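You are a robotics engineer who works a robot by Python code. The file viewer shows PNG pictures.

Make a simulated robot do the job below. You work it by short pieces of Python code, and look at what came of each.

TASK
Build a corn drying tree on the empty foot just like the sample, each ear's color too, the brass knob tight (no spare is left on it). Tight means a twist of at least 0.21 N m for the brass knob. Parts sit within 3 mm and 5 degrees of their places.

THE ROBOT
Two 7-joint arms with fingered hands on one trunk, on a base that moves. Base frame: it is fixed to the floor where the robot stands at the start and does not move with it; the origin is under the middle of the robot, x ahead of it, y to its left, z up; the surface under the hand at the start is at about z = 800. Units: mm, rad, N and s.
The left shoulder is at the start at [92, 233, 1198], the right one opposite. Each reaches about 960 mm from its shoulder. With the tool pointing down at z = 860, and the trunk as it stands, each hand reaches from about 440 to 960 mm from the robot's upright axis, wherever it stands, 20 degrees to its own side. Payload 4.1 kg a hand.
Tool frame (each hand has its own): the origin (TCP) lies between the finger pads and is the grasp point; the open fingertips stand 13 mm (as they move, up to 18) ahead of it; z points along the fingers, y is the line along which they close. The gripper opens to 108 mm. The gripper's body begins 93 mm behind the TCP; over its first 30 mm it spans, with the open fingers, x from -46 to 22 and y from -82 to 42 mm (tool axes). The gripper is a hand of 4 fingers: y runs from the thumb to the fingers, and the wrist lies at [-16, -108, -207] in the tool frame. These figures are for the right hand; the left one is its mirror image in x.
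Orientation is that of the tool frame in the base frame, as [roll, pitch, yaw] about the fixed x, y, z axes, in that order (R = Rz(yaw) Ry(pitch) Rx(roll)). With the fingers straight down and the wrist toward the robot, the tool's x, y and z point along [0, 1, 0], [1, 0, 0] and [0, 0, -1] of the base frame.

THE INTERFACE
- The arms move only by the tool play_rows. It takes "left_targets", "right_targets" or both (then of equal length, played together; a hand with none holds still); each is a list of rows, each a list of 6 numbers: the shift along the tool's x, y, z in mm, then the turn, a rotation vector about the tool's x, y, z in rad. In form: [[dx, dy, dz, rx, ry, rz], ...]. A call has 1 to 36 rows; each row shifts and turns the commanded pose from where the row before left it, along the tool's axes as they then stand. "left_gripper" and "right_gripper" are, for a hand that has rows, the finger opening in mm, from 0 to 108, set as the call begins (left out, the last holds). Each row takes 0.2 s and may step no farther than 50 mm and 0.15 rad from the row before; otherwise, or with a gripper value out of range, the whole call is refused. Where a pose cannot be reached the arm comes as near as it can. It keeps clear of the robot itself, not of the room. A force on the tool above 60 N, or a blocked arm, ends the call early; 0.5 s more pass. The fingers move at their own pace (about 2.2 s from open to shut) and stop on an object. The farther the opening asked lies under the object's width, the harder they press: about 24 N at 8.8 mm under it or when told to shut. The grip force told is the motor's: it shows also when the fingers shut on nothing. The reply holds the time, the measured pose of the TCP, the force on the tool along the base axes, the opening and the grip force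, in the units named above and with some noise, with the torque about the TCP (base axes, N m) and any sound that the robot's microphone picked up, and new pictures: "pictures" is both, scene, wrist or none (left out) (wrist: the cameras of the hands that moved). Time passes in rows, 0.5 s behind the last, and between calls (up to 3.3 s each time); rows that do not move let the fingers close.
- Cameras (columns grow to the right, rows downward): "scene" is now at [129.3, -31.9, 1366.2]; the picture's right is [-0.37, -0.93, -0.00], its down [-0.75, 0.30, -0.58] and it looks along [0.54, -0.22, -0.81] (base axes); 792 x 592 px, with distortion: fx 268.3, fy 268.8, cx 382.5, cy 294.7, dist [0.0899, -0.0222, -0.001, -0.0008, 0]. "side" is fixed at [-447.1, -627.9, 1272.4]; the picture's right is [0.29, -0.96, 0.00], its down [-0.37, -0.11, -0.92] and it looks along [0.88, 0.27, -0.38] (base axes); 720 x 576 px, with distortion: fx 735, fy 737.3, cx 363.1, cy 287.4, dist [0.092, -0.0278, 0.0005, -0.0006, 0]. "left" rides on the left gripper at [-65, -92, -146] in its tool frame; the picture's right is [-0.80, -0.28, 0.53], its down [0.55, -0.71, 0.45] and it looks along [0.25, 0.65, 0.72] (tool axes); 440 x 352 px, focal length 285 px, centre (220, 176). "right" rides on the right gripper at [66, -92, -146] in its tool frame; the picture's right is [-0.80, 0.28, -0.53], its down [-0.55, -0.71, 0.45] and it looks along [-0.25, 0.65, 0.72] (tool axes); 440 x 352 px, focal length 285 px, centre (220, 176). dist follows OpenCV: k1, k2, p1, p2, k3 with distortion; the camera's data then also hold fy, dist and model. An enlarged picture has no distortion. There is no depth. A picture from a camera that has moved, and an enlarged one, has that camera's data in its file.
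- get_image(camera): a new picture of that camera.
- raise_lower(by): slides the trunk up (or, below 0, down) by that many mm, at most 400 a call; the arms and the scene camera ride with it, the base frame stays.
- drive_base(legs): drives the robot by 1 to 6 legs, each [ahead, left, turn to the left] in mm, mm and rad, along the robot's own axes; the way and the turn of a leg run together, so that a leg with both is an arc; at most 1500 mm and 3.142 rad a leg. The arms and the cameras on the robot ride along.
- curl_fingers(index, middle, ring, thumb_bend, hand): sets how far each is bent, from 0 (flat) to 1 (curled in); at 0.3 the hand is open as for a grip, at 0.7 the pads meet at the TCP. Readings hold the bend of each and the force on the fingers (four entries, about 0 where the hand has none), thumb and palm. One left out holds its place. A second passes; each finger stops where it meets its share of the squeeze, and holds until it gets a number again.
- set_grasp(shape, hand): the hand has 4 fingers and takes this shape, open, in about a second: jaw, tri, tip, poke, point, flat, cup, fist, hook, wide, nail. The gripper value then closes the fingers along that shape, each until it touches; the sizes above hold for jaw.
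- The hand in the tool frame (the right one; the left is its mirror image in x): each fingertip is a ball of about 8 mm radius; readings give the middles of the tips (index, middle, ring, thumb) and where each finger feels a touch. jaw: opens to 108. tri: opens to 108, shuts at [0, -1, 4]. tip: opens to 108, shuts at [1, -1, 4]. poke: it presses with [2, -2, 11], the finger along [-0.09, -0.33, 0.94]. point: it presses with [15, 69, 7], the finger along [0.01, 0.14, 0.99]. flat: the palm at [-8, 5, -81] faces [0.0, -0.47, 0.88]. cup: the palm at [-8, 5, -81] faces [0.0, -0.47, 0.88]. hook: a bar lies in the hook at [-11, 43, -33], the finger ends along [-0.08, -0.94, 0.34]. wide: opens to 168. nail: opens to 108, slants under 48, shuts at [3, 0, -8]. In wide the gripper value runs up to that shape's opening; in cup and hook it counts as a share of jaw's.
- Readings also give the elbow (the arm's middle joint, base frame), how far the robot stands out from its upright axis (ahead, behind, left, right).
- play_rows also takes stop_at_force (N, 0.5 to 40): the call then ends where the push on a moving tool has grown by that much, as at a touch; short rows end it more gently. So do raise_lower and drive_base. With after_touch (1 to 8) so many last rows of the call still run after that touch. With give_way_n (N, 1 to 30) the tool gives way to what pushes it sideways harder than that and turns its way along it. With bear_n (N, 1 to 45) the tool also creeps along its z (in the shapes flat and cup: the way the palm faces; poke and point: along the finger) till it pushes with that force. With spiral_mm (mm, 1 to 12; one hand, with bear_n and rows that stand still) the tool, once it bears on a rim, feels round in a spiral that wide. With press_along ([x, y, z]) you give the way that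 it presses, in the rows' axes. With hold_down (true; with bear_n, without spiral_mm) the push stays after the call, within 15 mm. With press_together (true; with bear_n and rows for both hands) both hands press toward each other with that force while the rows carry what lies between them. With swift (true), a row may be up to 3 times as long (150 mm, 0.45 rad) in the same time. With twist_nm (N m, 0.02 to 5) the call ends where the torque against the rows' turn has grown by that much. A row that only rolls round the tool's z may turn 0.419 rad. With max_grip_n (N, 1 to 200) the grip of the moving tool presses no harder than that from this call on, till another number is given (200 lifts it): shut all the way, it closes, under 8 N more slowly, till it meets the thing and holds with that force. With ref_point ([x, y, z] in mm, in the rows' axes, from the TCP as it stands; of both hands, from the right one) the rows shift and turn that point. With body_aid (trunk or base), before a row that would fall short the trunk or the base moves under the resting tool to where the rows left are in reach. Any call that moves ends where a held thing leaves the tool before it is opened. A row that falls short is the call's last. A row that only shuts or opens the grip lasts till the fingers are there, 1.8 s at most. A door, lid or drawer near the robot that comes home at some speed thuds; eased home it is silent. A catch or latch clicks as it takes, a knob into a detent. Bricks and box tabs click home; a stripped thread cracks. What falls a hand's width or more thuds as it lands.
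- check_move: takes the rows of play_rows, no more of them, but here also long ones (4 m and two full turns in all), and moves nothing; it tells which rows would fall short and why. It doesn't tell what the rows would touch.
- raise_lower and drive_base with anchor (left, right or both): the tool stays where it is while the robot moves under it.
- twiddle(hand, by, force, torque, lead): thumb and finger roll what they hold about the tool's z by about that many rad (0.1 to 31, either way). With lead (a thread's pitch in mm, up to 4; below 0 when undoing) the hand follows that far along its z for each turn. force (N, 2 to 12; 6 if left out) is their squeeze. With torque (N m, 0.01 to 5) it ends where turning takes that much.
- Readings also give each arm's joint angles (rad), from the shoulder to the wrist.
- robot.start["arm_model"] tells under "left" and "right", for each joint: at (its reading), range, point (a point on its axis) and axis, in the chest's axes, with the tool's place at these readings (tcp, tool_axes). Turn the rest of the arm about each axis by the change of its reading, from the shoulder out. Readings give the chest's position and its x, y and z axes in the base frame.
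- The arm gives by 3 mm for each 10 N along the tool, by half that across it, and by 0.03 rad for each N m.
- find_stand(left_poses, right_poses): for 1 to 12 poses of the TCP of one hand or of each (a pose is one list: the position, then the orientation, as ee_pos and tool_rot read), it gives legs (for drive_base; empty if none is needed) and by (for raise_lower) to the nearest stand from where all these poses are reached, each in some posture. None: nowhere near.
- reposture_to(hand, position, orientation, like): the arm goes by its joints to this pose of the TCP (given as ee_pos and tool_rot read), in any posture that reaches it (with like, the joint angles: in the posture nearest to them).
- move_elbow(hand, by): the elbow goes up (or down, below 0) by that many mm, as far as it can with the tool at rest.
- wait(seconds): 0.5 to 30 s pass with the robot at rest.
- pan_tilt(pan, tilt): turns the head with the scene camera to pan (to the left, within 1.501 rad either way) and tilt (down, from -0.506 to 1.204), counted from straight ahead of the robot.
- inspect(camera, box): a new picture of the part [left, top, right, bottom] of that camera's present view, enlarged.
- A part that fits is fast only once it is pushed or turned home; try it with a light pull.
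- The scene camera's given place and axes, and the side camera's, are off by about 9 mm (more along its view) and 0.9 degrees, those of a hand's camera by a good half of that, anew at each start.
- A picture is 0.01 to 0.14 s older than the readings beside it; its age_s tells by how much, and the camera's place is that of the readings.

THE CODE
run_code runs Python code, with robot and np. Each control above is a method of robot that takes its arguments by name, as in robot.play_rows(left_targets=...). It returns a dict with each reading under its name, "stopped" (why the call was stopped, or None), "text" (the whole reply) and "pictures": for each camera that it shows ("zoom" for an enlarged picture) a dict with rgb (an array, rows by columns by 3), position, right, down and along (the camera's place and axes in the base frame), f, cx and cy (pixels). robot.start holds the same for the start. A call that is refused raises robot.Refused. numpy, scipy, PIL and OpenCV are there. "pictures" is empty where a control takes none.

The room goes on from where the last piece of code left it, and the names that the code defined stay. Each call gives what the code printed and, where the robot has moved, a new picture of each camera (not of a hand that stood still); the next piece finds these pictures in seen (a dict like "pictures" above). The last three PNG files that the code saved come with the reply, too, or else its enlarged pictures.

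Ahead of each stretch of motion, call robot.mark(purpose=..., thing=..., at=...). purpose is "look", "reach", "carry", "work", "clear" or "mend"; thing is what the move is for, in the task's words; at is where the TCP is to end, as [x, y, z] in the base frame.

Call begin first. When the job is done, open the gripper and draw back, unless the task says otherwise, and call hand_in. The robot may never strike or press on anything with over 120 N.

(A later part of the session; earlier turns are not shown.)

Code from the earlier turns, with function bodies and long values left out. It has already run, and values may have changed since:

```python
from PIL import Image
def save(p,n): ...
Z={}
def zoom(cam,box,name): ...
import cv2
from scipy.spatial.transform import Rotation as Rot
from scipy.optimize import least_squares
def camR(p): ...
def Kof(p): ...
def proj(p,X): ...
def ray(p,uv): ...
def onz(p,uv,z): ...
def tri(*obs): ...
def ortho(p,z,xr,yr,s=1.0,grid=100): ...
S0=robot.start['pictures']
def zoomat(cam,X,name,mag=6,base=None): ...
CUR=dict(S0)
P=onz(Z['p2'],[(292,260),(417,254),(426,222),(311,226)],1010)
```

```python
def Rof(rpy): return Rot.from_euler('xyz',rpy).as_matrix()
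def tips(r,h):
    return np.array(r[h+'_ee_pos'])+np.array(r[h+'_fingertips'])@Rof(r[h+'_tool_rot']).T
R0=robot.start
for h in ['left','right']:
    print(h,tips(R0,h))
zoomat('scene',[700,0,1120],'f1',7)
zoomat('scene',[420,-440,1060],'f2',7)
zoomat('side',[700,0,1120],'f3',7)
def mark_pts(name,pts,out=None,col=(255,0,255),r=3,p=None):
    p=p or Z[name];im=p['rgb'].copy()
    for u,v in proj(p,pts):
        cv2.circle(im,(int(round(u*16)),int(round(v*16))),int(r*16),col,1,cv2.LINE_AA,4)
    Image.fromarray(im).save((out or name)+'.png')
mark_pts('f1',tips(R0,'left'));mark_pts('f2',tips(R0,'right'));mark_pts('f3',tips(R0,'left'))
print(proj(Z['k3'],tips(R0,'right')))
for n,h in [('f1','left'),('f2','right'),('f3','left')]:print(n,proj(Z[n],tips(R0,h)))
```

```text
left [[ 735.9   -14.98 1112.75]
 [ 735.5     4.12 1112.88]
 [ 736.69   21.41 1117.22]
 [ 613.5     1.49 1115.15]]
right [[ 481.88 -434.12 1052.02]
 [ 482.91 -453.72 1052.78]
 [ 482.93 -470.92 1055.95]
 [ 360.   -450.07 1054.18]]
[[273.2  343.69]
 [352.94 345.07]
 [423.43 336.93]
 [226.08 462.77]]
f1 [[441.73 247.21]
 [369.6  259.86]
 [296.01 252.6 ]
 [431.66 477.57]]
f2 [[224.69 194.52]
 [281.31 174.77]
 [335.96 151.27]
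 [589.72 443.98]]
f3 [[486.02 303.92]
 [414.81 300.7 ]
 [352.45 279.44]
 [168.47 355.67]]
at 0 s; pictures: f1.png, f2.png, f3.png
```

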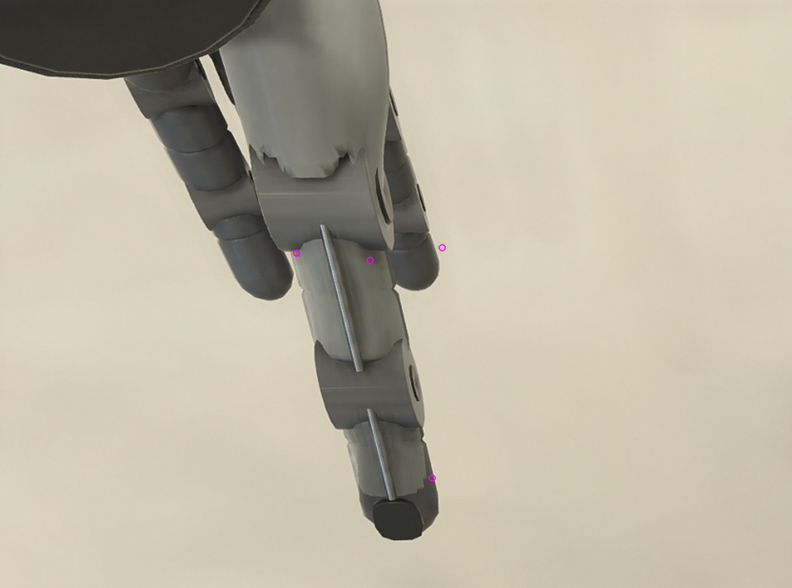

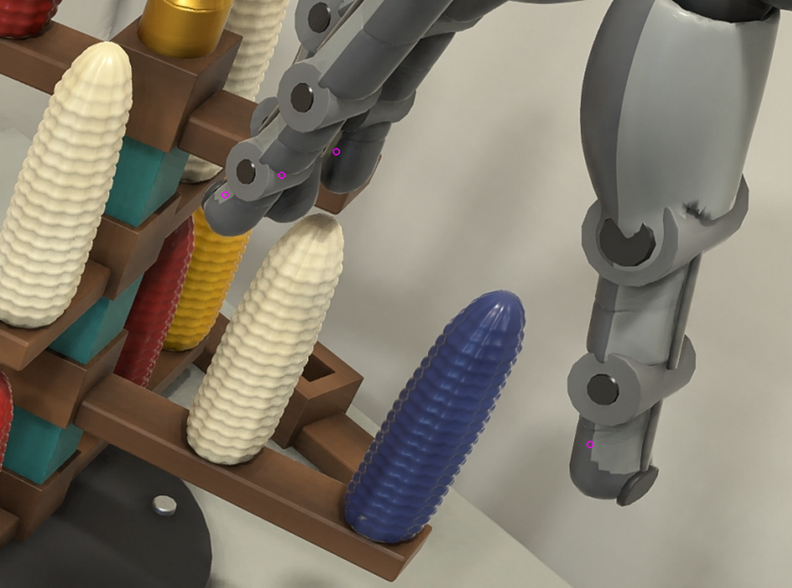

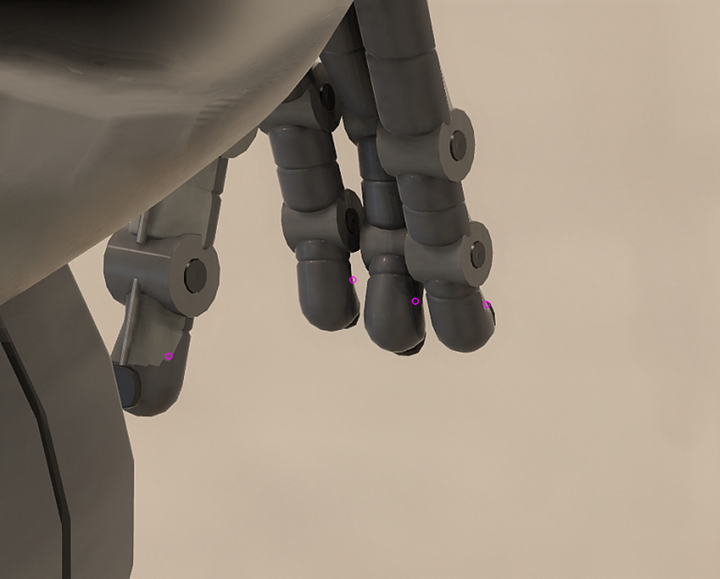

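```python
for n in ['s1','s3','s7','s8','s9','k3']:Z[n]['cam']='side'
for n in ['s2','s4','s5','s6','k1']:Z[n]['cam']='scene'
Z['k2']['cam']='right'
for c in S0: S0[c]['cam']=c; Z['0'+c]=S0[c]
CAL={c:np.zeros(6) for c in ['scene','side','left','right']}
def cor(p,cal=None):
    e=(cal or CAL)[p['cam']]
    R=camR(p);q=dict(p)
    q['position']=np.array(p['position'])+e[:3]@R
    R2=Rot.from_rotvec(e[3:]).as_matrix().T@R
    q['right'],q['down'],q['along']=R2
    return q
def Rz(a): return Rot.from_euler('z',a).as_matrix()
def boxv(x0,x1,y0,y1,z0,z1): return np.array([[x,y,z] for x in(x0,x1) for y in(y0,y1) for z in(z0,z1)],float)
def sq(w,z): return np.array([[x,y,z] for x in(-w/2,w/2) for y in(-w/2,w/2)],float)
def verts(kind,D):
    if kind=='sp': return np.r_[sq(D['sw'],0),sq(D['sw'],D['sh']),sq(D['hole'],D['sh'])]
    if kind=='post': return np.r_[sq(D['pw'],D['fh']),sq(D['pw'],D['ph']),[[0,0,D['ph']+D['st']]]]
    L=D['L'+kind];rs=[D['r1'],D['r2']] if kind=='l' else [D['r3']]
    v=[sq(D['hw'],0),sq(D['hw'],D['hh']),sq(D['hole'],D['hh']),boxv(-L,L,-D['aw']/2,D['aw']/2,0,D['at'])]
    for r in rs: v.append([[r,0,D['sph']],[-r,0,D['sph']]])
    return np.concatenate(v)
D=dict(sw=27,sh=30,hole=15,pw=14,fh=12,ph=212,st=16,Ll=149,Ls=75,r1=75,r2=135,r3=59,hw=32,hh=26,aw=22,at=12,sph=40)
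PARTS={'A':['sp',437,-255,-40],'B':['sp',273,-681,15],'C':['sp',510,285,5],'post':['post',432,-14,28],
 'L1':['l',371,-506,95],'L2':['l',488,200,-4],'S1':['s',284,-350,94],'S2':['s',620,-685,4]}
OBS=[('A','a1',[(357,192),(488,235),(445,341),(313,296),(300,375),(429,419),(376,226),(448,249),(425,305),(353,281)]),
('A','b1',[(235,195),(413,156),(491,227),(311,268),(244,383),(318,457),(497,414),(294,202),(390,181),(431,219),(333,241)]),
('B','a2',[(408,163),(556,247),(502,328),(354,243),(258,325),(399,409),(430,201),(511,246),(482,290),(401,243)]),
('B','b2',[(210,102),(461,89),(566,237),(307,250),(179,338),(274,488),(531,475),(288,130),(427,123),(482,204),(343,211)]),
('C','a3',[(270,224),(440,193),(408,341),(232,374),(537,263),(508,405),(341,438),(299,249),(395,231),(377,314),(278,332)]),
('post','p1',[(313,275),(376,326),(452,266),(350,187)]),('post','p2',[(292,260),(417,254),(426,222),(311,226)]),
('post','p3',[(360,300),(389,325),(419,297)]),('post','s7',[(357,458),(384,456)]),
('S1','s8',[(217,329),(308,338),(286,386),(191,376),(193,446),(285,457),(34,391),(35,419),(57,358),(471,407),(458,443),(457,471),(84,300),(417,338)]),
('S1','s5',[(217,375),(254,416),(207,447),(170,399),(194,470),(71,470),(98,510),(298,353),(326,386),(128,445),(311,354)]),
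('L1','s5',[(349,166),(388,204),(347,226),(309,186),(333,249),(126,300),(151,331),(499,113),(526,137),(181,266),(268,222),(446,137),(520,101)]),
('L1','s8',[(342,317),(355,288),(342,344),(391,231),(562,247)]),
('L1','s9',[(28,253),(97,259),(92,293),(22,286),(19,339),(89,346),(389,324),(389,371),(215,258),(359,272)]),
('L2','s6',[(382,224),(443,208),(443,261),(380,278),(467,228),(467,279),(449,40),(398,537),(410,546),(461,529),(405,36),(403,123),(396,354),(392,483)]),
('L2','s7',[(56,360),(94,340),(139,348),(102,369),(107,412),(146,394),(178,290),(246,259),(284,300),(286,316)]),
('S2','b3',[(268,221),(422,233),(437,293),(274,281),(262,399),(312,239),(384,245),(391,273),(316,267),(305,474),(432,483),(303,523),(427,533),(260,187),(368,195),(337,92),(383,306)]),
('S2','f2',[(362,378),(344,411)]),
]
TIPS=[('f1',tips(R0,'left')[[0,2,3]],[(415,267),(268,275),(401,500)]),
('f2',tips(R0,'right'),[(231,209),(294,195),(350,167),(605,467)]),
('f3',tips(R0,'left'),[(461,320),(395,322),(329,301),(149,384)]),
('k3',tips(R0,'right')[1:],[(341,368),(415,355),(218,486)])]
FREE=[[('s2',(467,69)),('s1',(353,55))],[('s2',(353,504)),('s1',(277,518))],[('s2',(412,443)),('s1',(415,509))]]
ZT=797.
def wv(name,PARTS=None,D_=None,zt=None):
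    k,x,y,a=(PARTS or globals()['PARTS'])[name]
    return verts(k,D_ or D)@Rz(np.radians(a)).T+[x,y,ZT if zt is None else zt]
def assoc():
    out=[]
    for n,im,pts in OBS:
        uv=proj(cor(Z[im]),wv(n));pts=np.array(pts,float)
        best=None
        for c in uv:
            for p0 in pts[:3]:
                sh=p0-c
                if np.linalg.norm(sh)>MAXSH*Z[im]['f']/1000:continue
                d=np.linalg.norm(uv[None]+sh-pts[:,None],axis=2);cost=np.minimum(d.min(1),25).sum()+0.02*np.linalg.norm(sh)
                if best is None or cost<best[0]:best=(cost,d.argmin(1))
        if best is None: best=(0,np.linalg.norm(uv[None]-pts[:,None],axis=2).argmin(1))
        out.append((n,im,pts,best[1]))
    return out
def BA(verbose=True):
    global ZT
    A=assoc();dk=list(D);pk=list(PARTS);ck=['scene','side']
    x0=np.r_[np.concatenate([CAL[c] for c in ck]),[D[k] for k in dk],np.concatenate([PARTS[k][1:] for k in pk]),ZT]
    def un(x):
        cal=dict(CAL);cal.update({c:x[6*i:6*i+6] for i,c in enumerate(ck)});o=6*len(ck)
        d=dict(zip(dk,x[o:o+len(dk)]));o+=len(dk)
        ps={k:[PARTS[k][0],*x[o+3*i:o+3*i+3]] for i,k in enumerate(pk)}
        return cal,d,ps,x[-1]
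    def f(x,v=False):
        cal,d,ps,zt=un(x);r=[]
        for n,im,pts,ix in A:
            e=proj(cor(Z[im],cal),wv(n,ps,d,zt)[ix])-pts
            if v:print(n,im,np.linalg.norm(e,axis=1).round(1))
            r.append(e.ravel()/1.5)
        for im,X,pts in TIPS:
            p=cor(Z[im],cal);e=(proj(p,X)-pts)*(np.linalg.norm(X[0]-p['position'])/p['f'])
            if v:print('tips',im,e.round(1).tolist())
            r.append(e.ravel()/1.2)
        for o in FREE:
            ps_=[(cor(Z[im],cal),uv) for im,uv in o];X,_=tri(*ps_)
            r.append(np.concatenate([proj(p,X)[0]-uv for p,uv in ps_])/1.5)
        for c in ck:r.append(cal[c]/[4,4,7,.009,.009,.009])
        return np.concatenate(r)
    s=least_squares(f,x0,loss='soft_l1',x_scale='jac')
    cal,d,ps,ZT=un(s.x);CAL.update(cal);D.update(d);PARTS.update(ps)
    if verbose:
        f(s.x,True);print({k:round(v,1) for k,v in D.items()},ZT)
        for k,v in PARTS.items():print(k,np.round(v[1:],1))
        for c in ck:print(c,CAL[c][:3],np.degrees(CAL[c][3:]))
MAXSH=20;BA(False);MAXSH=5;BA()
```

```text
A a1 [0.7 0.6 1.1 0.3 0.6 1.3 1.8 0.9 1.1 0.7]
A b1 [0.8 0.8 0.5 1.2 2.4 0.8 1.1 1.7 0.7 1.2 0.9]
B a2 [1.2 1.1 0.9 0.4 2.  2.  1.1 0.9 1.1 1.3]
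B b2 [0.  0.5 1.4 1.1 2.5 0.3 2.2 1.9 1.7 1.3 0.7]
C a3 [0.3 0.5 0.9 0.2 0.9 0.5 0.5 2.1 1.9 1.4 2.7]
post p1 [1.2 0.7 0.7 0.1]
post p2 [3.9 2.9 2.3 4. ]
post p3 [1.4 0.8 2.7]
post s7 [0.5 0.1]
S1 s8 [1.6 1.3 3.3 1.  0.8 0.5 0.6 0.6 0.3 0.9 1.1 0.1 0.9 0.7]
S1 s5 [1.5 8.4 2.3 1.7 2.2 2.1 1.9 1.5 0.8 1.  0.7]
L1 s5 [0.8 1.  2.5 1.3 4.3 1.8 1.4 2.5 0.3 0.3 1.4 0.3 0.1]
L1 s8 [1.  1.3 1.  0.2 0.7]
L1 s9 [0.1 0.7 0.2 1.2 0.6 0.4 0.7 1.4 1.1 0.9]
L2 s6 [0.7 1.2 1.5 0.1 1.3 1.2 0.8 3.6 1.1 0.6 0.6 1.  0.3 0.6]
L2 s7 [0.7 2.  0.8 2.5 1.  2.3 2.  0.7 0.1 0.5]
S2 b3 [0.7 0.5 1.1 3.7 1.1 1.6 0.4 0.8 0.8 5.2 0.8 0.9 2.1 0.8 0.8 0.7 0.1]
S2 f2 [ 1.5 17.4]
tips f1 [[0.3, -0.6], [-0.4, -1.2], [1.3, 0.9]]
tips f2 [[0.4, 0.8], [-1.5, -1.3], [-1.7, -0.1], [0.7, -0.1]]
tips f3 [[0.9, 1.6], [-0.5, 0.3], [0.3, 0.3], [-1.4, -0.8]]
tips k3 [[0.7, -1.0], [-0.0, 0.2], [-0.7, -0.1]]
{'sw': np.float64(27.6), 'sh': np.float64(29.6), 'hole': np.float64(15.1), 'pw': np.float64(13.3), 'fh': np.float64(18.0), 'ph': np.float64(216.9), 'st': np.float64(17.9), 'Ll': np.float64(145.7), 'Ls': np.float64(73.6), 'r1': np.float64(68.2), 'r2': np.float64(129.9), 'r3': np.float64(57.8), 'hw': np.float64(31.6), 'hh': np.float64(27.2), 'aw': np.float64(23.3), 'at': np.float64(11.0), 'sph': np.float64(41.7)} 800.5206377166714
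A [ 442.9 -256.9  -45. ]
B [ 280.9 -680.5   21.5]
C [515.6 275.4  -9.9]
post [437.6 -19.8  26.9]
L1 [ 377.9 -506.    94.9]
L2 [494.5 191.7  -3.9]
S1 [ 292.1 -350.    93.7]
S2 [ 619.7 -680.2    4.5]
scene [-0.8  -9.08  9.35] [0.02 0.17 0.31]
side [ 2.88 -5.68  8.14] [ 0.04 -0.03  0.24]
at 0 s; pictures: none, as the robot has not moved
```

```python
def C(n): return cor(Z[n])
print('knob top',tri((C('s2'),(467,69)),(C('s1'),(353,55))))
samp_top=tri((C('s2'),(467,69)),(C('s1'),(353,55)))[0]
for nm,a,b in [('L1 yellow',(274,417),(139,341)),('L1 red',(322,376),(233,337)),('L2 blue near',(580,336),(411,307)),('L2 white near',(492,297),(375,276)),('L2 blue far',(241,191),(283,197)),('L2 white far',(313,222),(302,218)),('L3 white',(382,210),(258,158)),('L3 white far',(469,140),(433,152)),('L4 red far',(376,48),(322,48)),('L4 red near',(560,109),(386,80))]:
    X,e=tri((C('s2'),a),(C('s1'),b));d=X-samp_top
    print(nm,X,e,'r',np.hypot(*d[:2]).round(1),'ang',np.degrees(np.arctan2(d[1],d[0])).round(1))
def boxedges(v):
    return [(v[i],v[j]) for i in range(8) for j in range(i+1,8) if bin(i^j).count('1')==1]
def edges(kind):
    if kind=='sp': return boxedges(boxv(-14,14,-14,14,0,30))
    if kind=='post': return boxedges(boxv(-7,7,-7,7,18,217))+[(np.array([0,0,217.]),np.array([0,0,235.]))]
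    L=D['L'+kind];rs=[D['r1'],D['r2']] if kind=='l' else [D['r3']]
    e=boxedges(boxv(-16,16,-16,16,0,27.4))+boxedges(boxv(-L,L,-11.8,11.8,0,11))
    for r in rs:
        for s in(-1,1):e.append((np.array([s*r,0,11.]),np.array([s*r,0,D['sph']])))
    return e
def draw(im,p,E,R=np.eye(3),t=np.zeros(3),col=(0,255,0)):
    for a,b in E:
        uv=proj(p,[R@a+t,R@b+t]);cv2.line(im,tuple(int(x) for x in uv[0]*16),tuple(int(x) for x in uv[1]*16),col,1,cv2.LINE_AA,4)
LZ=[818.5,876,933.5,991]
for n in['s1','s2']:
    im=Z[n]['rgb'].copy()
    for i,k in enumerate('llss'):
        draw(im,C(n),edges(k),Rz(np.radians(-63+90*i)),np.r_[samp_top[:2],LZ[i]])
    Image.fromarray(im).save('ov_'+n+'.png')
zoomat('scene',[700,-180,860],'rk',4.3)
```

```text
knob top (array([ 602.98, -517.22, 1105.15]), [0.4, 0.4])
L1 yellow [ 548.09 -399.2   926.34] [0.6, 0.6] r 130.2 ang 114.9
L1 red [ 574.57 -455.35  925.16] [0.1, 0.1] r 68.1 ang 114.7
L2 blue near [ 487.5  -572.27  983.71] [0.6, 0.6] r 127.9 ang -154.5
L2 white near [ 541.54 -546.28  984.51] [0.8, 0.8] r 68.0 ang -154.7
L2 blue far [ 721.16 -462.12  983.72] [0.4, 0.4] r 130.4 ang 25.0
L2 white far [ 660.98 -484.73  985.93] [1.1, 1.1] r 66.5 ang 29.3
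L3 white [ 579.77 -465.26 1042.64] [0.0, 0.0] r 56.9 ang 114.1
L3 white far [ 629.33 -568.88 1042.53] [0.5, 0.5] r 58.0 ang -63.0
L4 red far [ 654.96 -491.63 1100.55] [0.7, 0.7] r 57.9 ang 26.2
L4 red near [ 550.59 -542.89 1100.33] [0.5, 0.5] r 58.3 ang -153.9
at 0 s; pictures: ov_s1.png, ov_s2.png, rk.png
```

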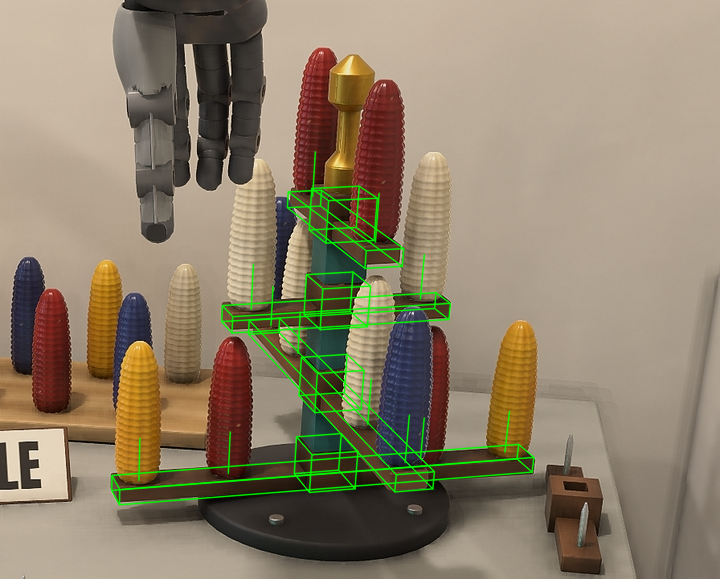

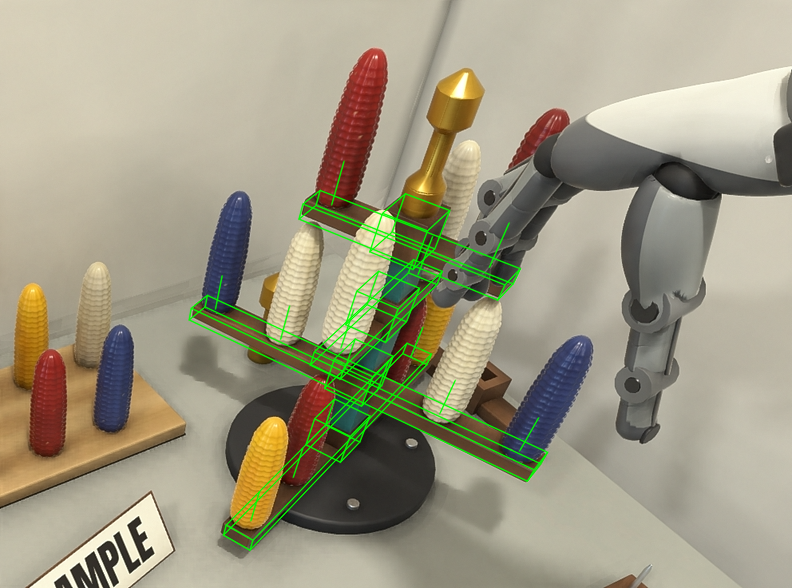

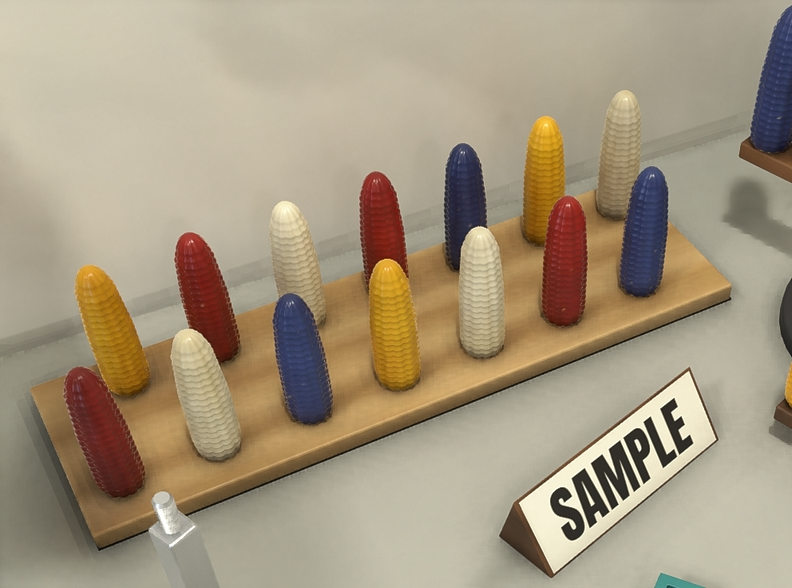

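```python
EARS={}
for nm,a,b in [('F0red',(77,368),(60,193)),('F1white',(187,330),(146,197)),('F2blue',(288,295),(231,201)),('F3yellow',(386,260),(319,206)),('F4white',(480,228),(408,209)),('F5red',(568,197),(498,215)),('F6blue',(653,168),(592,220)),
 ('B0yellow',(89,266),(141,163)),('B1red',(188,234),(222,168)),('B2white',(284,202),(304,171)),('B3red',(375,173),(387,176)),('B4blue',(463,145),(473,180)),('B5yellow',(546,117),(560,183)),('B6white',(626,91),(647,187))]:
    X,e=tri((C('rk'),(a[0],a[1]+2)),(C('s3'),(b[0],b[1]+1)));EARS[nm]=X;print(nm,X,e)
print('rack corners',tri((C('rk'),(97,537)),(C('s3'),(19,336))),onz(C('rk'),[(32,387),(731,287)],812))
print('table right edge',onz(C('b3'),[(415,0),(545,578)],800),onz(C('a2'),[(262,0),(700,365)],800))
print('back wall',onz(C('rk'),[(0,355),(740,125)],800), onz(C('k1'),[(0,345),(380,238)],800))
print('knob base',onz(C('k1'),(205,463),800+4), 'knob head',onz(C('k1'),(240,300),874))
print('sign',onz(C('rk'),[(500,537),(552,577),(718,439)],800), tri((C('rk'),(690,368)),(C('s3'),(513,371))))
zoomat('side',[603,-517,1060],'kn',7)
zoomat('side',EARS['F3yellow']-[0,0,50],'er',7)
r=robot.inspect(camera='side',box=[560,0,720,576]);save(r['pictures']['zoom'],'wall.png');Z['wall']=r['pictures']['zoom'];Z['wall']['cam']='side'
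```

```text
F0red [657.42   9.98 908.81] [0.4, 0.4]
F1white [664.12 -52.55 909.03] [0.2, 0.2]
F2blue [ 671.02 -113.11  909.04] [0.1, 0.1]
F3yellow [ 678.66 -174.94  908.69] [0.2, 0.2]
F4white [ 684.03 -236.82  909.91] [0.2, 0.2]
F5red [ 691.49 -298.1   909.13] [0.2, 0.2]
F6blue [ 699.03 -360.61  908.52] [0.1, 0.1]
B0yellow [738.29 -11.75 910.06] [0.1, 0.1]
B1red [746.93 -72.29 908.61] [0.0, 0.0]
B2white [ 753.26 -133.97  909.53] [0.1, 0.1]
B3red [ 760.18 -195.16  908.91] [0.2, 0.2]
B4blue [ 767.04 -257.36  908.81] [0.0, 0.0]
B5yellow [ 774.61 -319.1   909.29] [0.2, 0.2]
B6white [ 780.57 -380.43  909.82] [0.1, 0.1]
rack corners (array([622.42,  33.07, 812.92]), [0.0, 0.0]) [[ 763.17   49.51  812.  ]
 [ 675.61 -420.37  812.  ]]
table right edge [[ 854.98 -699.14  800.  ]
 [ 534.86 -719.95  800.  ]] [[ 352.52 -731.95  800.  ]
 [ 248.37 -737.79  800.  ]]
back wall [[ 815.84   66.87  800.  ]
 [ 858.53 -530.1   800.  ]] [[ 851.16 -500.56  800.  ]
 [ 857.81 -698.28  800.  ]]
knob base [ 742.96 -536.54  804.  ] knob head [ 748.73 -538.19  874.  ]
sign [[ 541.08 -191.14  800.  ]
 [ 501.91 -208.48  800.  ]
 [ 561.35 -350.87  800.  ]] (array([ 588.3 , -338.42,  842.53]), [0.7, 0.7])
at 0 s; pictures: kn.png, er.png, wall.png
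```

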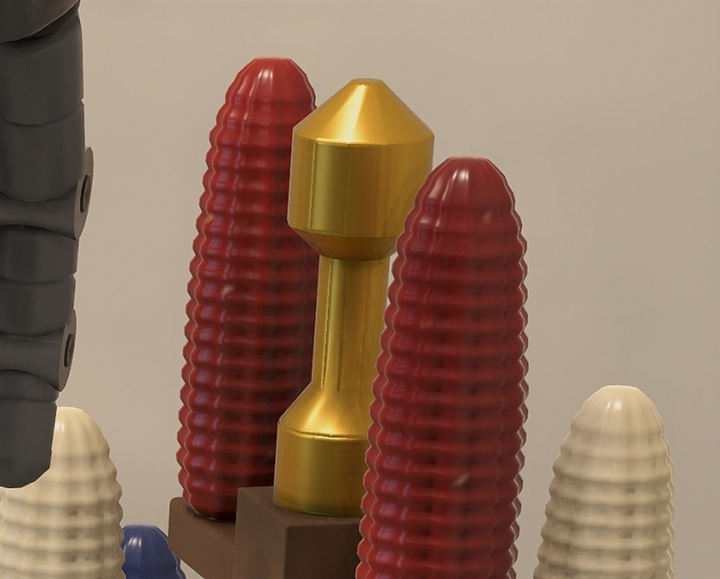

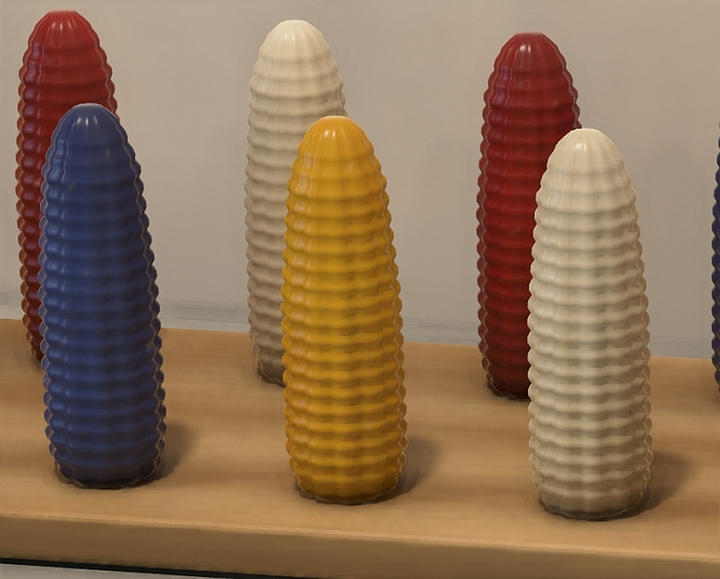

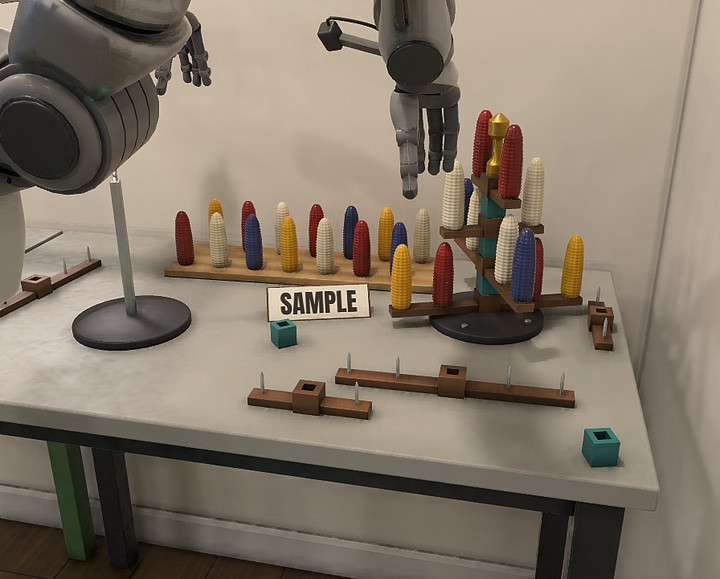

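```python
# wall corner
def hitplane(p,uv,n,d):
    r=ray(p,uv);t=(d-p['position']@n)/(r@n);return p['position']+r*t[:,None]
a=ray(C('0scene'),[(548,0),(515,120)]);b=ray(C('0side'),[(712,0),(650,360)])
for ra in a:
  for rb in b:
    t=np.linalg.solve(np.c_[ra[:2],-rb[:2]],(C('0side')['position']-C('0scene')['position'])[:2]);print('corner',(C('0scene')['position']+ra*t[0])[:2])
AM=robot.start['arm_model']
def rodr(a,t):
    K=np.array([[0,-a[2],a[1]],[a[2],0,-a[0]],[-a[1],a[0],0]]);return np.eye(3)+np.sin(t)*K+(1-np.cos(t))*K@K
for h in AM:
    m=AM[h];m['ax']=np.array(m['axis']);m['ax']/=np.linalg.norm(m['ax'],axis=1,keepdims=True);m['pt']=np.array(m['point']);m['q0']=np.array(m['at']);m['rg']=np.array(m['range'])
    u,s,vt=np.linalg.svd(np.array(m['tool_axes']).T);m['R0']=u@vt;m['t0']=np.array(m['tcp'])
CH0=np.array(R0['chest position'])
def fk(h,q,ch=None):
    m=AM[h];R=np.eye(3);t=np.array(CH0 if ch is None else ch,float)+[3,-1.5,-4];P=[];A=[]
    for i in range(7):
        P.append(R@m['pt'][i]+t);A.append(R@m['ax'][i])
        Ri=rodr(m['ax'][i],q[i]-m['q0'][i]);t=t+R@(m['pt'][i]-Ri@m['pt'][i]);R=R@Ri
    return R@m['t0']+t,R@m['R0'],np.array(P),np.array(A)
def ik(h,p,R,q,ch=None,it=60,null=0.0):
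    m=AM[h];q=np.array(q,float);lo,hi=m['rg'].T;mid=(lo+hi)/2;half=(hi-lo)/2
    for k in range(it):
        t,Rr,P,A=fk(h,q,ch)
        e=np.r_[(p-t)/300,Rot.from_matrix(R@Rr.T).as_rotvec()]
        if np.linalg.norm(e)<2e-4 and (null==0 or k>it*0.6):break
        J=np.r_[np.cross(A,t-P).T/300,A.T]
        w=np.ones(7)
        for _ in range(2):
            Jw=J*w;Ji=Jw.T@np.linalg.inv(Jw@Jw.T+1e-4*np.eye(6));dq=w*(Ji@e)
            w=np.where(((q>=hi-1e-6)&(dq>0))|((q<=lo+1e-6)&(dq<0)),0,w)
        if null:
            x=(q-mid)/half;g=-np.sign(x)*np.abs(x)**5*null;dq+=(np.eye(7)-np.linalg.pinv(J)@J)@g
        n=np.abs(dq).max()
        if n>0.3:dq*=0.3/n
        q=np.clip(q+dq,lo,hi)
    t,Rr,P,A=fk(h,q,ch)
    err=np.linalg.norm(p-t)+300*np.linalg.norm(Rot.from_matrix(R@Rr.T).as_rotvec())
    return q,err,np.minimum(q-lo,hi-q).min(),P
def Rt(yaw,ty=0,tx=0):
    # tool down, tool y toward heading yaw (deg); then turned about tool y, then tool x
    a=np.radians(yaw);y=np.array([np.cos(a),np.sin(a),0]);z=np.array([0,0,-1.]);x=np.cross(y,z)
    return np.c_[x,y,z]@Rot.from_euler('y',ty,degrees=True).as_matrix()@Rot.from_euler('x',tx,degrees=True).as_matrix()
for h in['left','right']:
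    t,R,P,A=fk(h,R0[h+'_joint angles']);print(h,t,R0[h+'_ee_pos'],P[3],R0[h+'_elbow']);print(P)
print(Rt(0),Rt(0,30))
rng=np.random.default_rng(0)
def best(h,p,R,ch=None,n=8):
    m=AM[h];out=[]
    for i in range(n):
        q=m['q0'] if i==0 else rng.uniform(*m['rg'].T)*0.6+0.4*m['rg'].mean(1)
        q,e,mg,P=ik(h,np.array(p,float),R,q,ch,100,0.3)
        if e<2:out.append((mg,q,P))
    out.sort(key=lambda x:-x[0]);return out
for dz in(0,120,240):
  for dx in (0,-100):
    print('dz',dz,'dx',dx)
    for nm,p,R in[('post hi',(437,-20,1060),Rt(27,30)),('post lo',(437,-20,835),Rt(27,30)),('L1',(378,-506,820),Rt(5,30)),('S1',(292,-350,820),Rt(4,30)),('B',(281,-680,820),Rt(21,30)),('knob',(745,-537,870),Rt(-60))]:
        o=best('right',p,R,CH0+[dx,0,dz],4)
        print('  ',nm,(round(o[0][0],2),o[0][1],o[0][2][3]) if o else None)
```

```text
corner [ 902.52 -780.45]
corner [ 902.79 -780.73]
corner [ 863.29 -775.99]
corner [ 863.54 -776.25]
left [ 674.26   -5.69 1116.87] [674.7, -6.0, 1116.9] [ 461.29  330.39 1254.48] [457.5, 334.1, 1257.0]
[[  73.6   163.6  1172.  ]
 [  95.3   230.5  1193.61]
 [ 202.03  269.31 1210.81]
 [ 461.29  330.39 1254.48]
 [ 498.97  227.62 1267.73]
 [ 565.14   10.47 1323.39]
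 [ 598.4    10.43 1279.56]]
right [ 420.59 -445.06 1056.45] [420.7, -443.4, 1056.5] [  48.55 -471.18 1479.3 ] [43.2, -471.5, 1485.9]
[[  73.6  -167.7  1172.4 ]
 [  78.41 -241.2  1173.1 ]
 [  62.17 -304.69 1267.4 ]
 [  48.55 -471.18 1479.3 ]
 [ 127.36 -489.27 1404.44]
 [ 311.25 -460.58 1262.9 ]
 [ 344.57 -460.77 1219.12]]
[[ 0.  1.  0.]
 [ 1.  0.  0.]
 [ 0.  0. -1.]] [[ 0.    1.    0.  ]
 [ 0.87  0.    0.5 ]
 [ 0.5   0.   -0.87]]
dz 0 dx 0
   post hi (np.float64(0.27), array([ 1.24,  1.09, -0.92,  2.24, -1.75,  0.98, -1.96]), array([ 371.35, -502.78, 1192.46]))
   post lo (np.float64(0.37), array([ 0.82,  0.95, -1.1 ,  2.14, -2.24,  0.77, -2.04]), array([ 335.99, -500.  , 1042.09]))
   L1 (np.float64(0.49), array([ 0.21,  1.91, -1.31,  2.03,  0.76,  0.41,  1.13]), array([  88.84, -611.7 , 1273.86]))
   S1 (np.float64(0.18), array([-0.98,  1.5 , -0.07,  2.26, -0.61,  0.02,  2.23]), array([ -42.29, -609.91, 1187.64]))
   B (np.float64(0.79), array([-0.02,  1.78, -1.28,  1.24,  0.27,  1.18,  1.34]), array([  80.88, -622.32, 1221.1 ]))
   knob (np.float64(0.54), array([ 0.85,  0.97, -0.81,  1.31,  0.61, -1.46,  1.5 ]), array([ 340.11, -505.84, 1062.16]))
dz 0 dx -100
   post hi (np.float64(0.59), array([ 1.25,  1.03, -0.98,  1.92, -1.61,  0.92, -2.27]), array([ 287.7 , -484.66, 1183.66]))
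   post lo (np.float64(0.38), array([ 0.54,  0.65, -0.81,  2.13,  0.79, -1.07,  0.91]), array([ 192.96, -436.96,  919.49]))
   L1 (np.float64(0.8), array([ 0.29,  1.71, -1.16,  1.72,  0.13,  0.4 ,  1.83]), array([  17.43, -622.1 , 1204.42]))
   S1 (np.float64(0.26), array([-0.36,  1.63, -0.55,  2.25, -0.01, -0.11,  1.83]), array([ -46.37, -624.85, 1177.51]))
   B (np.float64(0.79), array([ 0.21,  1.61, -1.2 ,  0.99,  0.02,  1.22,  1.63]), array([  16.06, -623.34, 1163.7 ]))
   knob (np.float64(0.45), array([ 1.23,  0.67, -1.29,  0.48,  0.96, -1.1 ,  1.3 ]), array([ 344.01, -376.59, 1111.77]))
dz 120 dx 0
   post hi (np.float64(0.26), array([ 1.25,  1.08, -1.3 ,  2.25, -2.08,  0.72, -1.8 ]), array([ 375.45, -498.45, 1301.53]))
   post lo (np.float64(0.49), array([ 0.67,  0.85, -1.2 ,  1.92, -2.38,  0.58, -2.15]), array([ 310.06, -482.92, 1100.15]))
   L1 (np.float64(0.74), array([-0.02,  1.59, -1.1 ,  1.77,  0.63,  0.36,  1.13]), array([  85.18, -624.69, 1271.27]))
   S1 (np.float64(0.22), array([-0.72,  0.86, -0.06,  2.3 ,  1.02, -0.62,  0.25]), array([-130.32, -510.83, 1102.4 ]))
   B (np.float64(0.81), array([ 0.03,  1.46, -1.31,  0.92,  0.2 ,  1.2 ,  1.33]), array([  88.97, -618.65, 1222.02]))
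   knob (np.float64(0.74), array([ 1.19,  0.95, -1.66,  0.78, -1.95,  0.9 , -1.69]), array([ 394.57, -469.84, 1251.36]))
dz 120 dx -100
   post hi (np.float64(0.26), array([ 0.7 ,  0.71, -0.71,  2.26,  0.94, -1.23,  1.04]), array([ 237.43, -443.53, 1088.63]))
   post lo (np.float64(0.8), array([ 1.09,  0.79, -1.63,  1.59, -2.06,  0.23, -2.15]), array([ 305.1 , -433.07, 1194.61]))
   L1 (np.float64(1.0), array([ 0.29,  1.46, -1.25,  1.51,  0.26,  0.39,  1.59]), array([  40.49, -615.15, 1230.72]))
   S1 (np.float64(0.5), array([-0.2 ,  1.34, -0.79,  2.01, -0.01, -0.1 ,  1.63]), array([ -50.14, -609.18, 1184.43]))
   B (np.float64(0.59), array([ 0.3 ,  1.31, -1.43,  0.63,  0.13,  1.29,  1.5 ]), array([  54.16, -598.86, 1175.05]))
   knob None
dz 240 dx 0
   post hi (np.float64(0.14), array([ 0.31,  0.62, -0.82,  2.37,  0.57, -1.19,  0.94]), array([ 213.13, -437.27, 1111.3 ]))
   post lo (np.float64(0.75), array([ 0.39,  0.67, -1.34,  1.76,  0.19, -0.45,  1.25]), array([ 229.14, -445.59, 1124.44]))
   L1 (np.float64(1.14), array([-0.01,  1.25, -1.1 ,  1.37,  0.34,  0.45,  1.28]), array([  85.31, -596.73, 1267.27]))
   S1 (np.float64(0.71), array([-0.45,  1.04, -0.7 ,  1.8 ,  0.04,  0.02,  1.24]), array([ -40.61, -556.41, 1222.48]))
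   B None
   knob (np.float64(0.55), array([ 0.77,  0.58, -0.92,  0.59,  0.44, -0.92,  1.52]), array([ 364.83, -394.05, 1200.71]))
dz 240 dx -100
   post hi (np.float64(0.42), array([ 1.  ,  0.93, -1.5 ,  2.09,  0.54, -0.56,  1.5 ]), array([ 269.29, -480.6 , 1313.11]))
   post lo (np.float64(0.96), array([ 0.56,  0.6 , -1.31,  1.56,  0.57, -0.38,  0.99]), array([ 192.24, -413.09, 1142.26]))
   L1 (np.float64(1.08), array([ 0.25,  1.15, -1.24,  1.11,  0.2 ,  0.51,  1.54]), array([  58.48, -575.23, 1241.12]))
   S1 (np.float64(0.87), array([-0.14,  1.07, -0.87,  1.65, -0.11,  0.04,  1.57]), array([ -49.  , -566.  , 1208.49]))
   B None
   knob None
at 0 s; pictures: none, as the robot has not moved
```

```python
def totool(r,h,X): return (np.array(X)-r[h+'_ee_pos'])@Rof(r[h+'_tool_rot'])
def ontoolx(p,uv,r,h,x):
    R=Rof(r[h+'_tool_rot']);n=R[:,0];return totool(r,h,hitplane(p,uv,n,n@np.array(r[h+'_ee_pos'])+x))
print('index joints',ontoolx(C('s2'),[(451,275),(481,239),(490,198),(546,155)],R0,'right',19))
print('thumb joints',ontoolx(C('s2'),[(633,386),(646,313),(680,180)],R0,'right',5))
print('cam body',ontoolx(C('0side'),[(329,36),(341,22),(352,36),(340,53)],R0,'right',66))
PX,PY,PA=437.6,-19.8,27.0
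def sp(b,r,z): return np.array([PX+r*np.cos(np.radians(b)),PY+r*np.sin(np.radians(b)),z])
def track(h,poses,ch):
    q=AM[h]['q0'].copy();p0,Ra,_,_=fk(h,q,ch);out=[]
    for nm,p,R in poses:
        p=np.array(p,float);rv=Rot.from_matrix(Ra.T@R).as_rotvec();n=int(max(np.linalg.norm(p-p0)/60,np.linalg.norm(rv)/0.2,1))+1
        for i in range(1,n+1):
            q,e,mg,P=ik(h,p0+(p-p0)*i/n,Ra@Rot.from_rotvec(rv*i/n).as_matrix(),q,ch,12,0.3)
        q,e,mg,P=ik(h,p,R,q,ch,40,0.3)
        out.append(f"{nm}:{mg:.2f}(j{np.minimum(q-AM[h]['rg'][:,0],AM[h]['rg'][:,1]-q).argmin()+1})"+(f' ERR{e:.0f}' if e>2 else ''));p0,Ra=p,R
    return ' '.join(out)
rp=[('L1',(378,-506,822),Rt(5,25)),('phi',(PX,PY,1070),Rt(27,25)),('plo',(PX,PY,840),Rt(27,25)),('A',(443,-257,822),Rt(45,25)),('S1',(292,-350,822),Rt(4,25)),('B',(281,-680,822),Rt(21)),('phi0',(PX,PY,1070),Rt(27)),
 ('B6',(780,-380,878),Rt(0)),('B3',(760,-195,878),Rt(7)),('r130',sp(-63,130,895),Rt(27)),('n130',sp(207,130,1000),Rt(27)),('n68',sp(207,68,1000),Rt(0)),('n58',sp(207,58,1110),Rt(0)),('n58b',sp(207,58,1110),Rt(-40)),('f68',sp(27,68,1000),Rt(90)),('S2',(620,-680,824),Rt(4)),('knob',(745,-537,870),Rt(85)),('kn',(PX,PY,1120),Rt(60))]
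lp=[('L2',(494,192,822),Rt(-94,-25)),('phi',(PX,PY,1070),Rt(-63,-25)),('plo',(PX,PY,895),Rt(-63,-25)),('C',(516,275,822),Rt(-10,-25)),('phi27',(PX,PY,1070),Rt(27,-25)),('B2',(753,-134,878),Rt(-20)),('l130',sp(117,130,895),Rt(27)),('l58',sp(117,58,1060),Rt(27)),('f68',sp(27,68,1000),Rt(-63)),('f58',sp(27,58,1110),Rt(-63)),('n130',sp(207,130,1000),Rt(-63)),('n58',sp(207,58,1110),Rt(-63))]
for dx,dy,dz in[(0,0,120),(-70,0,60),(-100,0,0),(-100,0,80),(-100,-60,80),(40,-60,80)]:
    print(dx,dy,dz);print('  R',track('right',rp,CH0+[dx,dy,dz]));print('  L',track('left',lp,CH0+[dx,dy,dz]))
```

```text
index joints [[ 19.    54.77 -14.1 ]
 [ 19.    45.97 -39.05]
 [ 19.    50.72 -57.63]
 [ 19.    30.96 -87.5 ]]
thumb joints [[   5.    -55.9   -19.94]
 [   5.    -42.36  -49.64]
 [   5.    -24.26 -100.37]]
cam body [[  66.   -146.86 -168.01]
 [  66.   -109.66 -178.72]
 [  66.    -73.64 -163.46]
 [  66.   -114.26 -149.99]]
0 0 120
  R L1:0.59(j4) phi:0.01(j4) plo:0.00(j5) A:0.47(j4) S1:0.32(j4) B:0.46(j1) phi0:0.00(j4) ERR12 B6:1.21(j4) B3:1.05(j6) r130:0.22(j4) n130:0.00(j2) ERR136 n68:0.06(j2) n58:0.00(j2) ERR85 n58b:0.00(j2) ERR124 f68:0.36(j4) S2:1.02(j4) knob:0.36(j6) ERR113 kn:0.00(j4) ERR91
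  L L2:0.72(j6) phi:0.19(j4) plo:0.40(j4) C:0.51(j4) phi27:0.02(j6) B2:0.48(j2) l130:0.00(j6) ERR8 l58:0.00(j4) ERR97 f68:0.21(j4) f58:0.12(j4) n130:0.00(j4) ERR3 n58:0.00(j4) ERR4
-70 0 60
  R L1:0.63(j4) phi:0.10(j4) plo:0.38(j4) A:0.56(j4) S1:0.25(j4) B:0.62(j1) phi0:0.06(j4) B6:0.98(j4) B3:1.04(j2) r130:0.30(j4) n130:0.00(j2) ERR151 n68:0.00(j2) ERR91 n58:0.00(j2) ERR219 n58b:0.00(j2) ERR198 f68:0.56(j4) S2:0.78(j4) knob:0.32(j6) ERR163 kn:0.16(j4)
  L L2:0.58(j6) phi:0.40(j4) plo:0.52(j4) C:0.56(j4) phi27:0.03(j4) B2:0.35(j2) l130:0.03(j4) l58:0.06(j4) f68:0.37(j4) f58:0.34(j4) n130:0.02(j4) n58:0.09(j4)
-100 0 0
  R L1:0.74(j4) phi:0.19(j4) plo:0.35(j4) A:0.56(j4) S1:0.19(j4) B:0.45(j1) phi0:0.00(j2) ERR98 B6:0.00(j1) ERR617 B3:0.00(j1) ERR569 r130:0.00(j1) ERR283 n130:0.00(j1) ERR152 n68:0.00(j1) ERR178 n58:0.00(j2) ERR134 n58b:0.00(j2) ERR245 f68:0.00(j1) ERR291 S2:0.00(j1) ERR218 knob:0.00(j1) ERR355 kn:0.00(j1) ERR144
  L L2:0.51(j6) phi:0.52(j4) plo:0.56(j4) C:0.54(j4) phi27:0.09(j4) B2:0.35(j2) ERR22 l130:0.01(j4) l58:0.15(j4) f68:0.46(j4) f58:0.48(j4) n130:0.06(j4) n58:0.21(j4)
-100 0 80
  R L1:0.82(j4) phi:0.20(j4) plo:0.50(j4) A:0.69(j4) S1:0.30(j4) B:0.87(j2) phi0:0.16(j4) B6:0.61(j4) B3:0.92(j2) r130:0.42(j4) n130:0.00(j2) ERR140 n68:0.00(j6) ERR7 n58:0.00(j6) ERR101 n58b:0.00(j2) ERR129 f68:0.68(j4) S2:0.11(j4) ERR25 knob:0.11(j4) ERR199 kn:0.00(j2) ERR78
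  L L2:0.53(j6) phi:0.51(j4) plo:0.65(j4) C:0.69(j4) phi27:0.12(j4) B2:0.25(j4) ERR66 l130:0.00(j4) ERR410 l58:0.00(j4) ERR365 f68:0.00(j4) ERR268 f58:0.00(j4) ERR344 n130:0.00(j4) ERR404 n58:0.00(j4) ERR382
-100 -60 80
  R L1:0.62(j4) phi:0.26(j4) plo:0.56(j4) A:0.63(j4) S1:0.23(j4) B:0.77(j1) phi0:0.25(j4) B6:0.75(j4) B3:0.83(j2) r130:0.46(j4) n130:0.00(j4) ERR36 n68:0.09(j4) n58:0.08(j4) n58b:0.24(j7) f68:0.76(j4) S2:0.88(j4) knob:0.34(j4) ERR151 kn:0.32(j4)
  L L2:0.48(j6) phi:0.48(j4) plo:0.61(j4) C:0.75(j4) phi27:0.03(j4) B2:0.49(j2) ERR27 l130:0.09(j4) l58:0.04(j4) f68:0.44(j4) f58:0.39(j4) n130:0.01(j4) n58:0.10(j4)
40 -60 80
  R L1:0.00(j3) ERR469 phi:0.00(j4) ERR14 plo:0.25(j4) A:0.26(j4) S1:0.18(j4) B:0.32(j1) phi0:0.00(j4) ERR288 B6:0.00(j5) B3:0.00(j5) ERR138 r130:0.00(j5) ERR12 n130:0.00(j4) ERR216 n68:0.00(j4) ERR264 n58:0.00(j4) ERR606 n58b:0.00(j4) ERR503 f68:0.18(j7) S2:0.45(j7) knob:0.01(j4) ERR35 kn:0.00(j4) ERR4
  L L2:0.72(j6) phi:0.01(j4) plo:0.18(j4) C:0.40(j4) phi27:0.00(j3) ERR181 B2:0.77(j2) l130:0.00(j6) ERR84 l58:0.00(j4) ERR148 f68:0.01(j4) f58:0.00(j4) ERR80 n130:0.00(j2) ERR151 n58:0.00(j2) ERR260
at 0 s; pictures: none, as the robot has not moved
```

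```python
for q4 in[0.04,0.3,0.6,1.0,1.5,2.0,2.2,2.3,2.5]:
    q=np.array([0.8,1.1,-1.2,q4,0,0,1.5]);t,R,P,A=fk('right',q)
    w=t+R@[-16,-108,-207];print(q4,round(np.linalg.norm(w-P[1])),P[1],(P[6]-t)@R,(P[5]-t)@R,A[6]@R)
def wr(h,p,R): return np.array(p)+R@np.array([-16 if h=='right' else 16,-108,-207])
def dists(h,poses,dx,dy,dz):
    s=np.array([92+dx,(-236 if h=='right' else 230)+dy,1190+dz]);return ' '.join(f"{nm}:{np.linalg.norm(wr(h,p,R)-s):.0f}" for nm,p,R in poses)
for st in[(-100,-60,80),(-130,-60,40),(-150,-80,0),(40,-100,0)]:
    print(st);print('  R',dists('right',rp,*st));print('  L',dists('left',lp,*st))
def rpy(R): return Rot.from_matrix(R).as_euler('xyz').tolist()
def pose(p,R): return [float(x) for x in p]+rpy(R)
print(robot.find_stand(right_poses=[pose((745,-537,870),Rt(85))])['text'])
print(robot.find_stand(right_poses=[pose(p,R) for nm,p,R in rp if nm in('L1','phi','plo','S1','B','B6','n130','n58','S2')])['text'])
```

```text
0.04 717 [  89.2  -239.39 1178.96] [ -16.23  -75.12 -163.04] [ -16.2 -108.2 -207. ] [0.  0.6 0.8]
0.3 717 [  89.2  -239.39 1178.96] [ -16.23  -75.12 -163.04] [ -16.2 -108.2 -207. ] [0.  0.6 0.8]
0.6 703 [  89.2  -239.39 1178.96] [ -16.23  -75.12 -163.04] [ -16.2 -108.2 -207. ] [0.  0.6 0.8]
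1.0 660 [  89.2  -239.39 1178.96] [ -16.23  -75.12 -163.04] [ -16.2 -108.2 -207. ] [0.  0.6 0.8]
1.5 569 [  89.2  -239.39 1178.96] [ -16.23  -75.12 -163.04] [ -16.2 -108.2 -207. ] [0.  0.6 0.8]
2.0 445 [  89.2  -239.39 1178.96] [ -16.23  -75.12 -163.04] [ -16.2 -108.2 -207. ] [0.  0.6 0.8]
2.2 388 [  89.2  -239.39 1178.96] [ -16.23  -75.12 -163.04] [ -16.2 -108.2 -207. ] [0.  0.6 0.8]
2.3 358 [  89.2  -239.39 1178.96] [ -16.23  -75.12 -163.04] [ -16.2 -108.2 -207. ] [0.  0.6 0.8]
2.5 296 [  89.2  -239.39 1178.96] [ -16.23  -75.12 -163.04] [ -16.2 -108.2 -207. ] [0.  0.6 0.8]
(-100, -60, 80)
  R L1:507 phi:419 plo:487 A:532 S1:371 B:536 phi0:415 B6:712 B3:692 r130:459 n130:293 n68:365 n58:372 n58b:432 f68:562 S2:704 knob:858 kn:445
  L L2:678 phi:490 plo:527 C:558 phi27:338 B2:735 l130:347 l58:360 f68:479 f58:469 n130:335 n58:379
(-130, -60, 40)
  R L1:505 phi:447 plo:493 A:539 S1:362 B:531 phi0:444 B6:732 B3:711 r130:474 n130:312 n68:384 n58:403 n58b:460 f68:587 S2:714 knob:877 kn:479
  L L2:691 phi:520 plo:542 C:564 phi27:365 B2:753 l130:355 l58:388 f68:505 f58:504 n130:357 n58:414
(-150, -80, 0)
  R L1:489 phi:476 plo:502 A:538 S1:343 B:510 phi0:477 B6:742 B3:726 r130:488 n130:339 n68:412 n58:440 n58b:496 f68:613 S2:708 knob:881 kn:514
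  L L2:702 phi:542 plo:550 C:575 phi27:380 B2:759 l130:356 l58:404 f68:523 f58:530 n130:367 n58:438
(40, -100, 0)
  R L1:368 phi:316 plo:354 A:366 S1:232 B:432 phi0:344 B6:553 B3:545 r130:320 n130:219 n68:303 n58:335 n58b:403 f68:451 S2:553 knob:702 kn:368
  L L2:533 phi:353 plo:366 C:438 phi27:205 B2:576 l130:182 l58:233 f68:332 f58:347 n130:188 n58:263
legs: [[225.0, -75.0, 0.0]]
by: 0.0
legs: [[0.0, 0.0, 0.262]]
by: -200.0
at 0 s; pictures: scene, side
```

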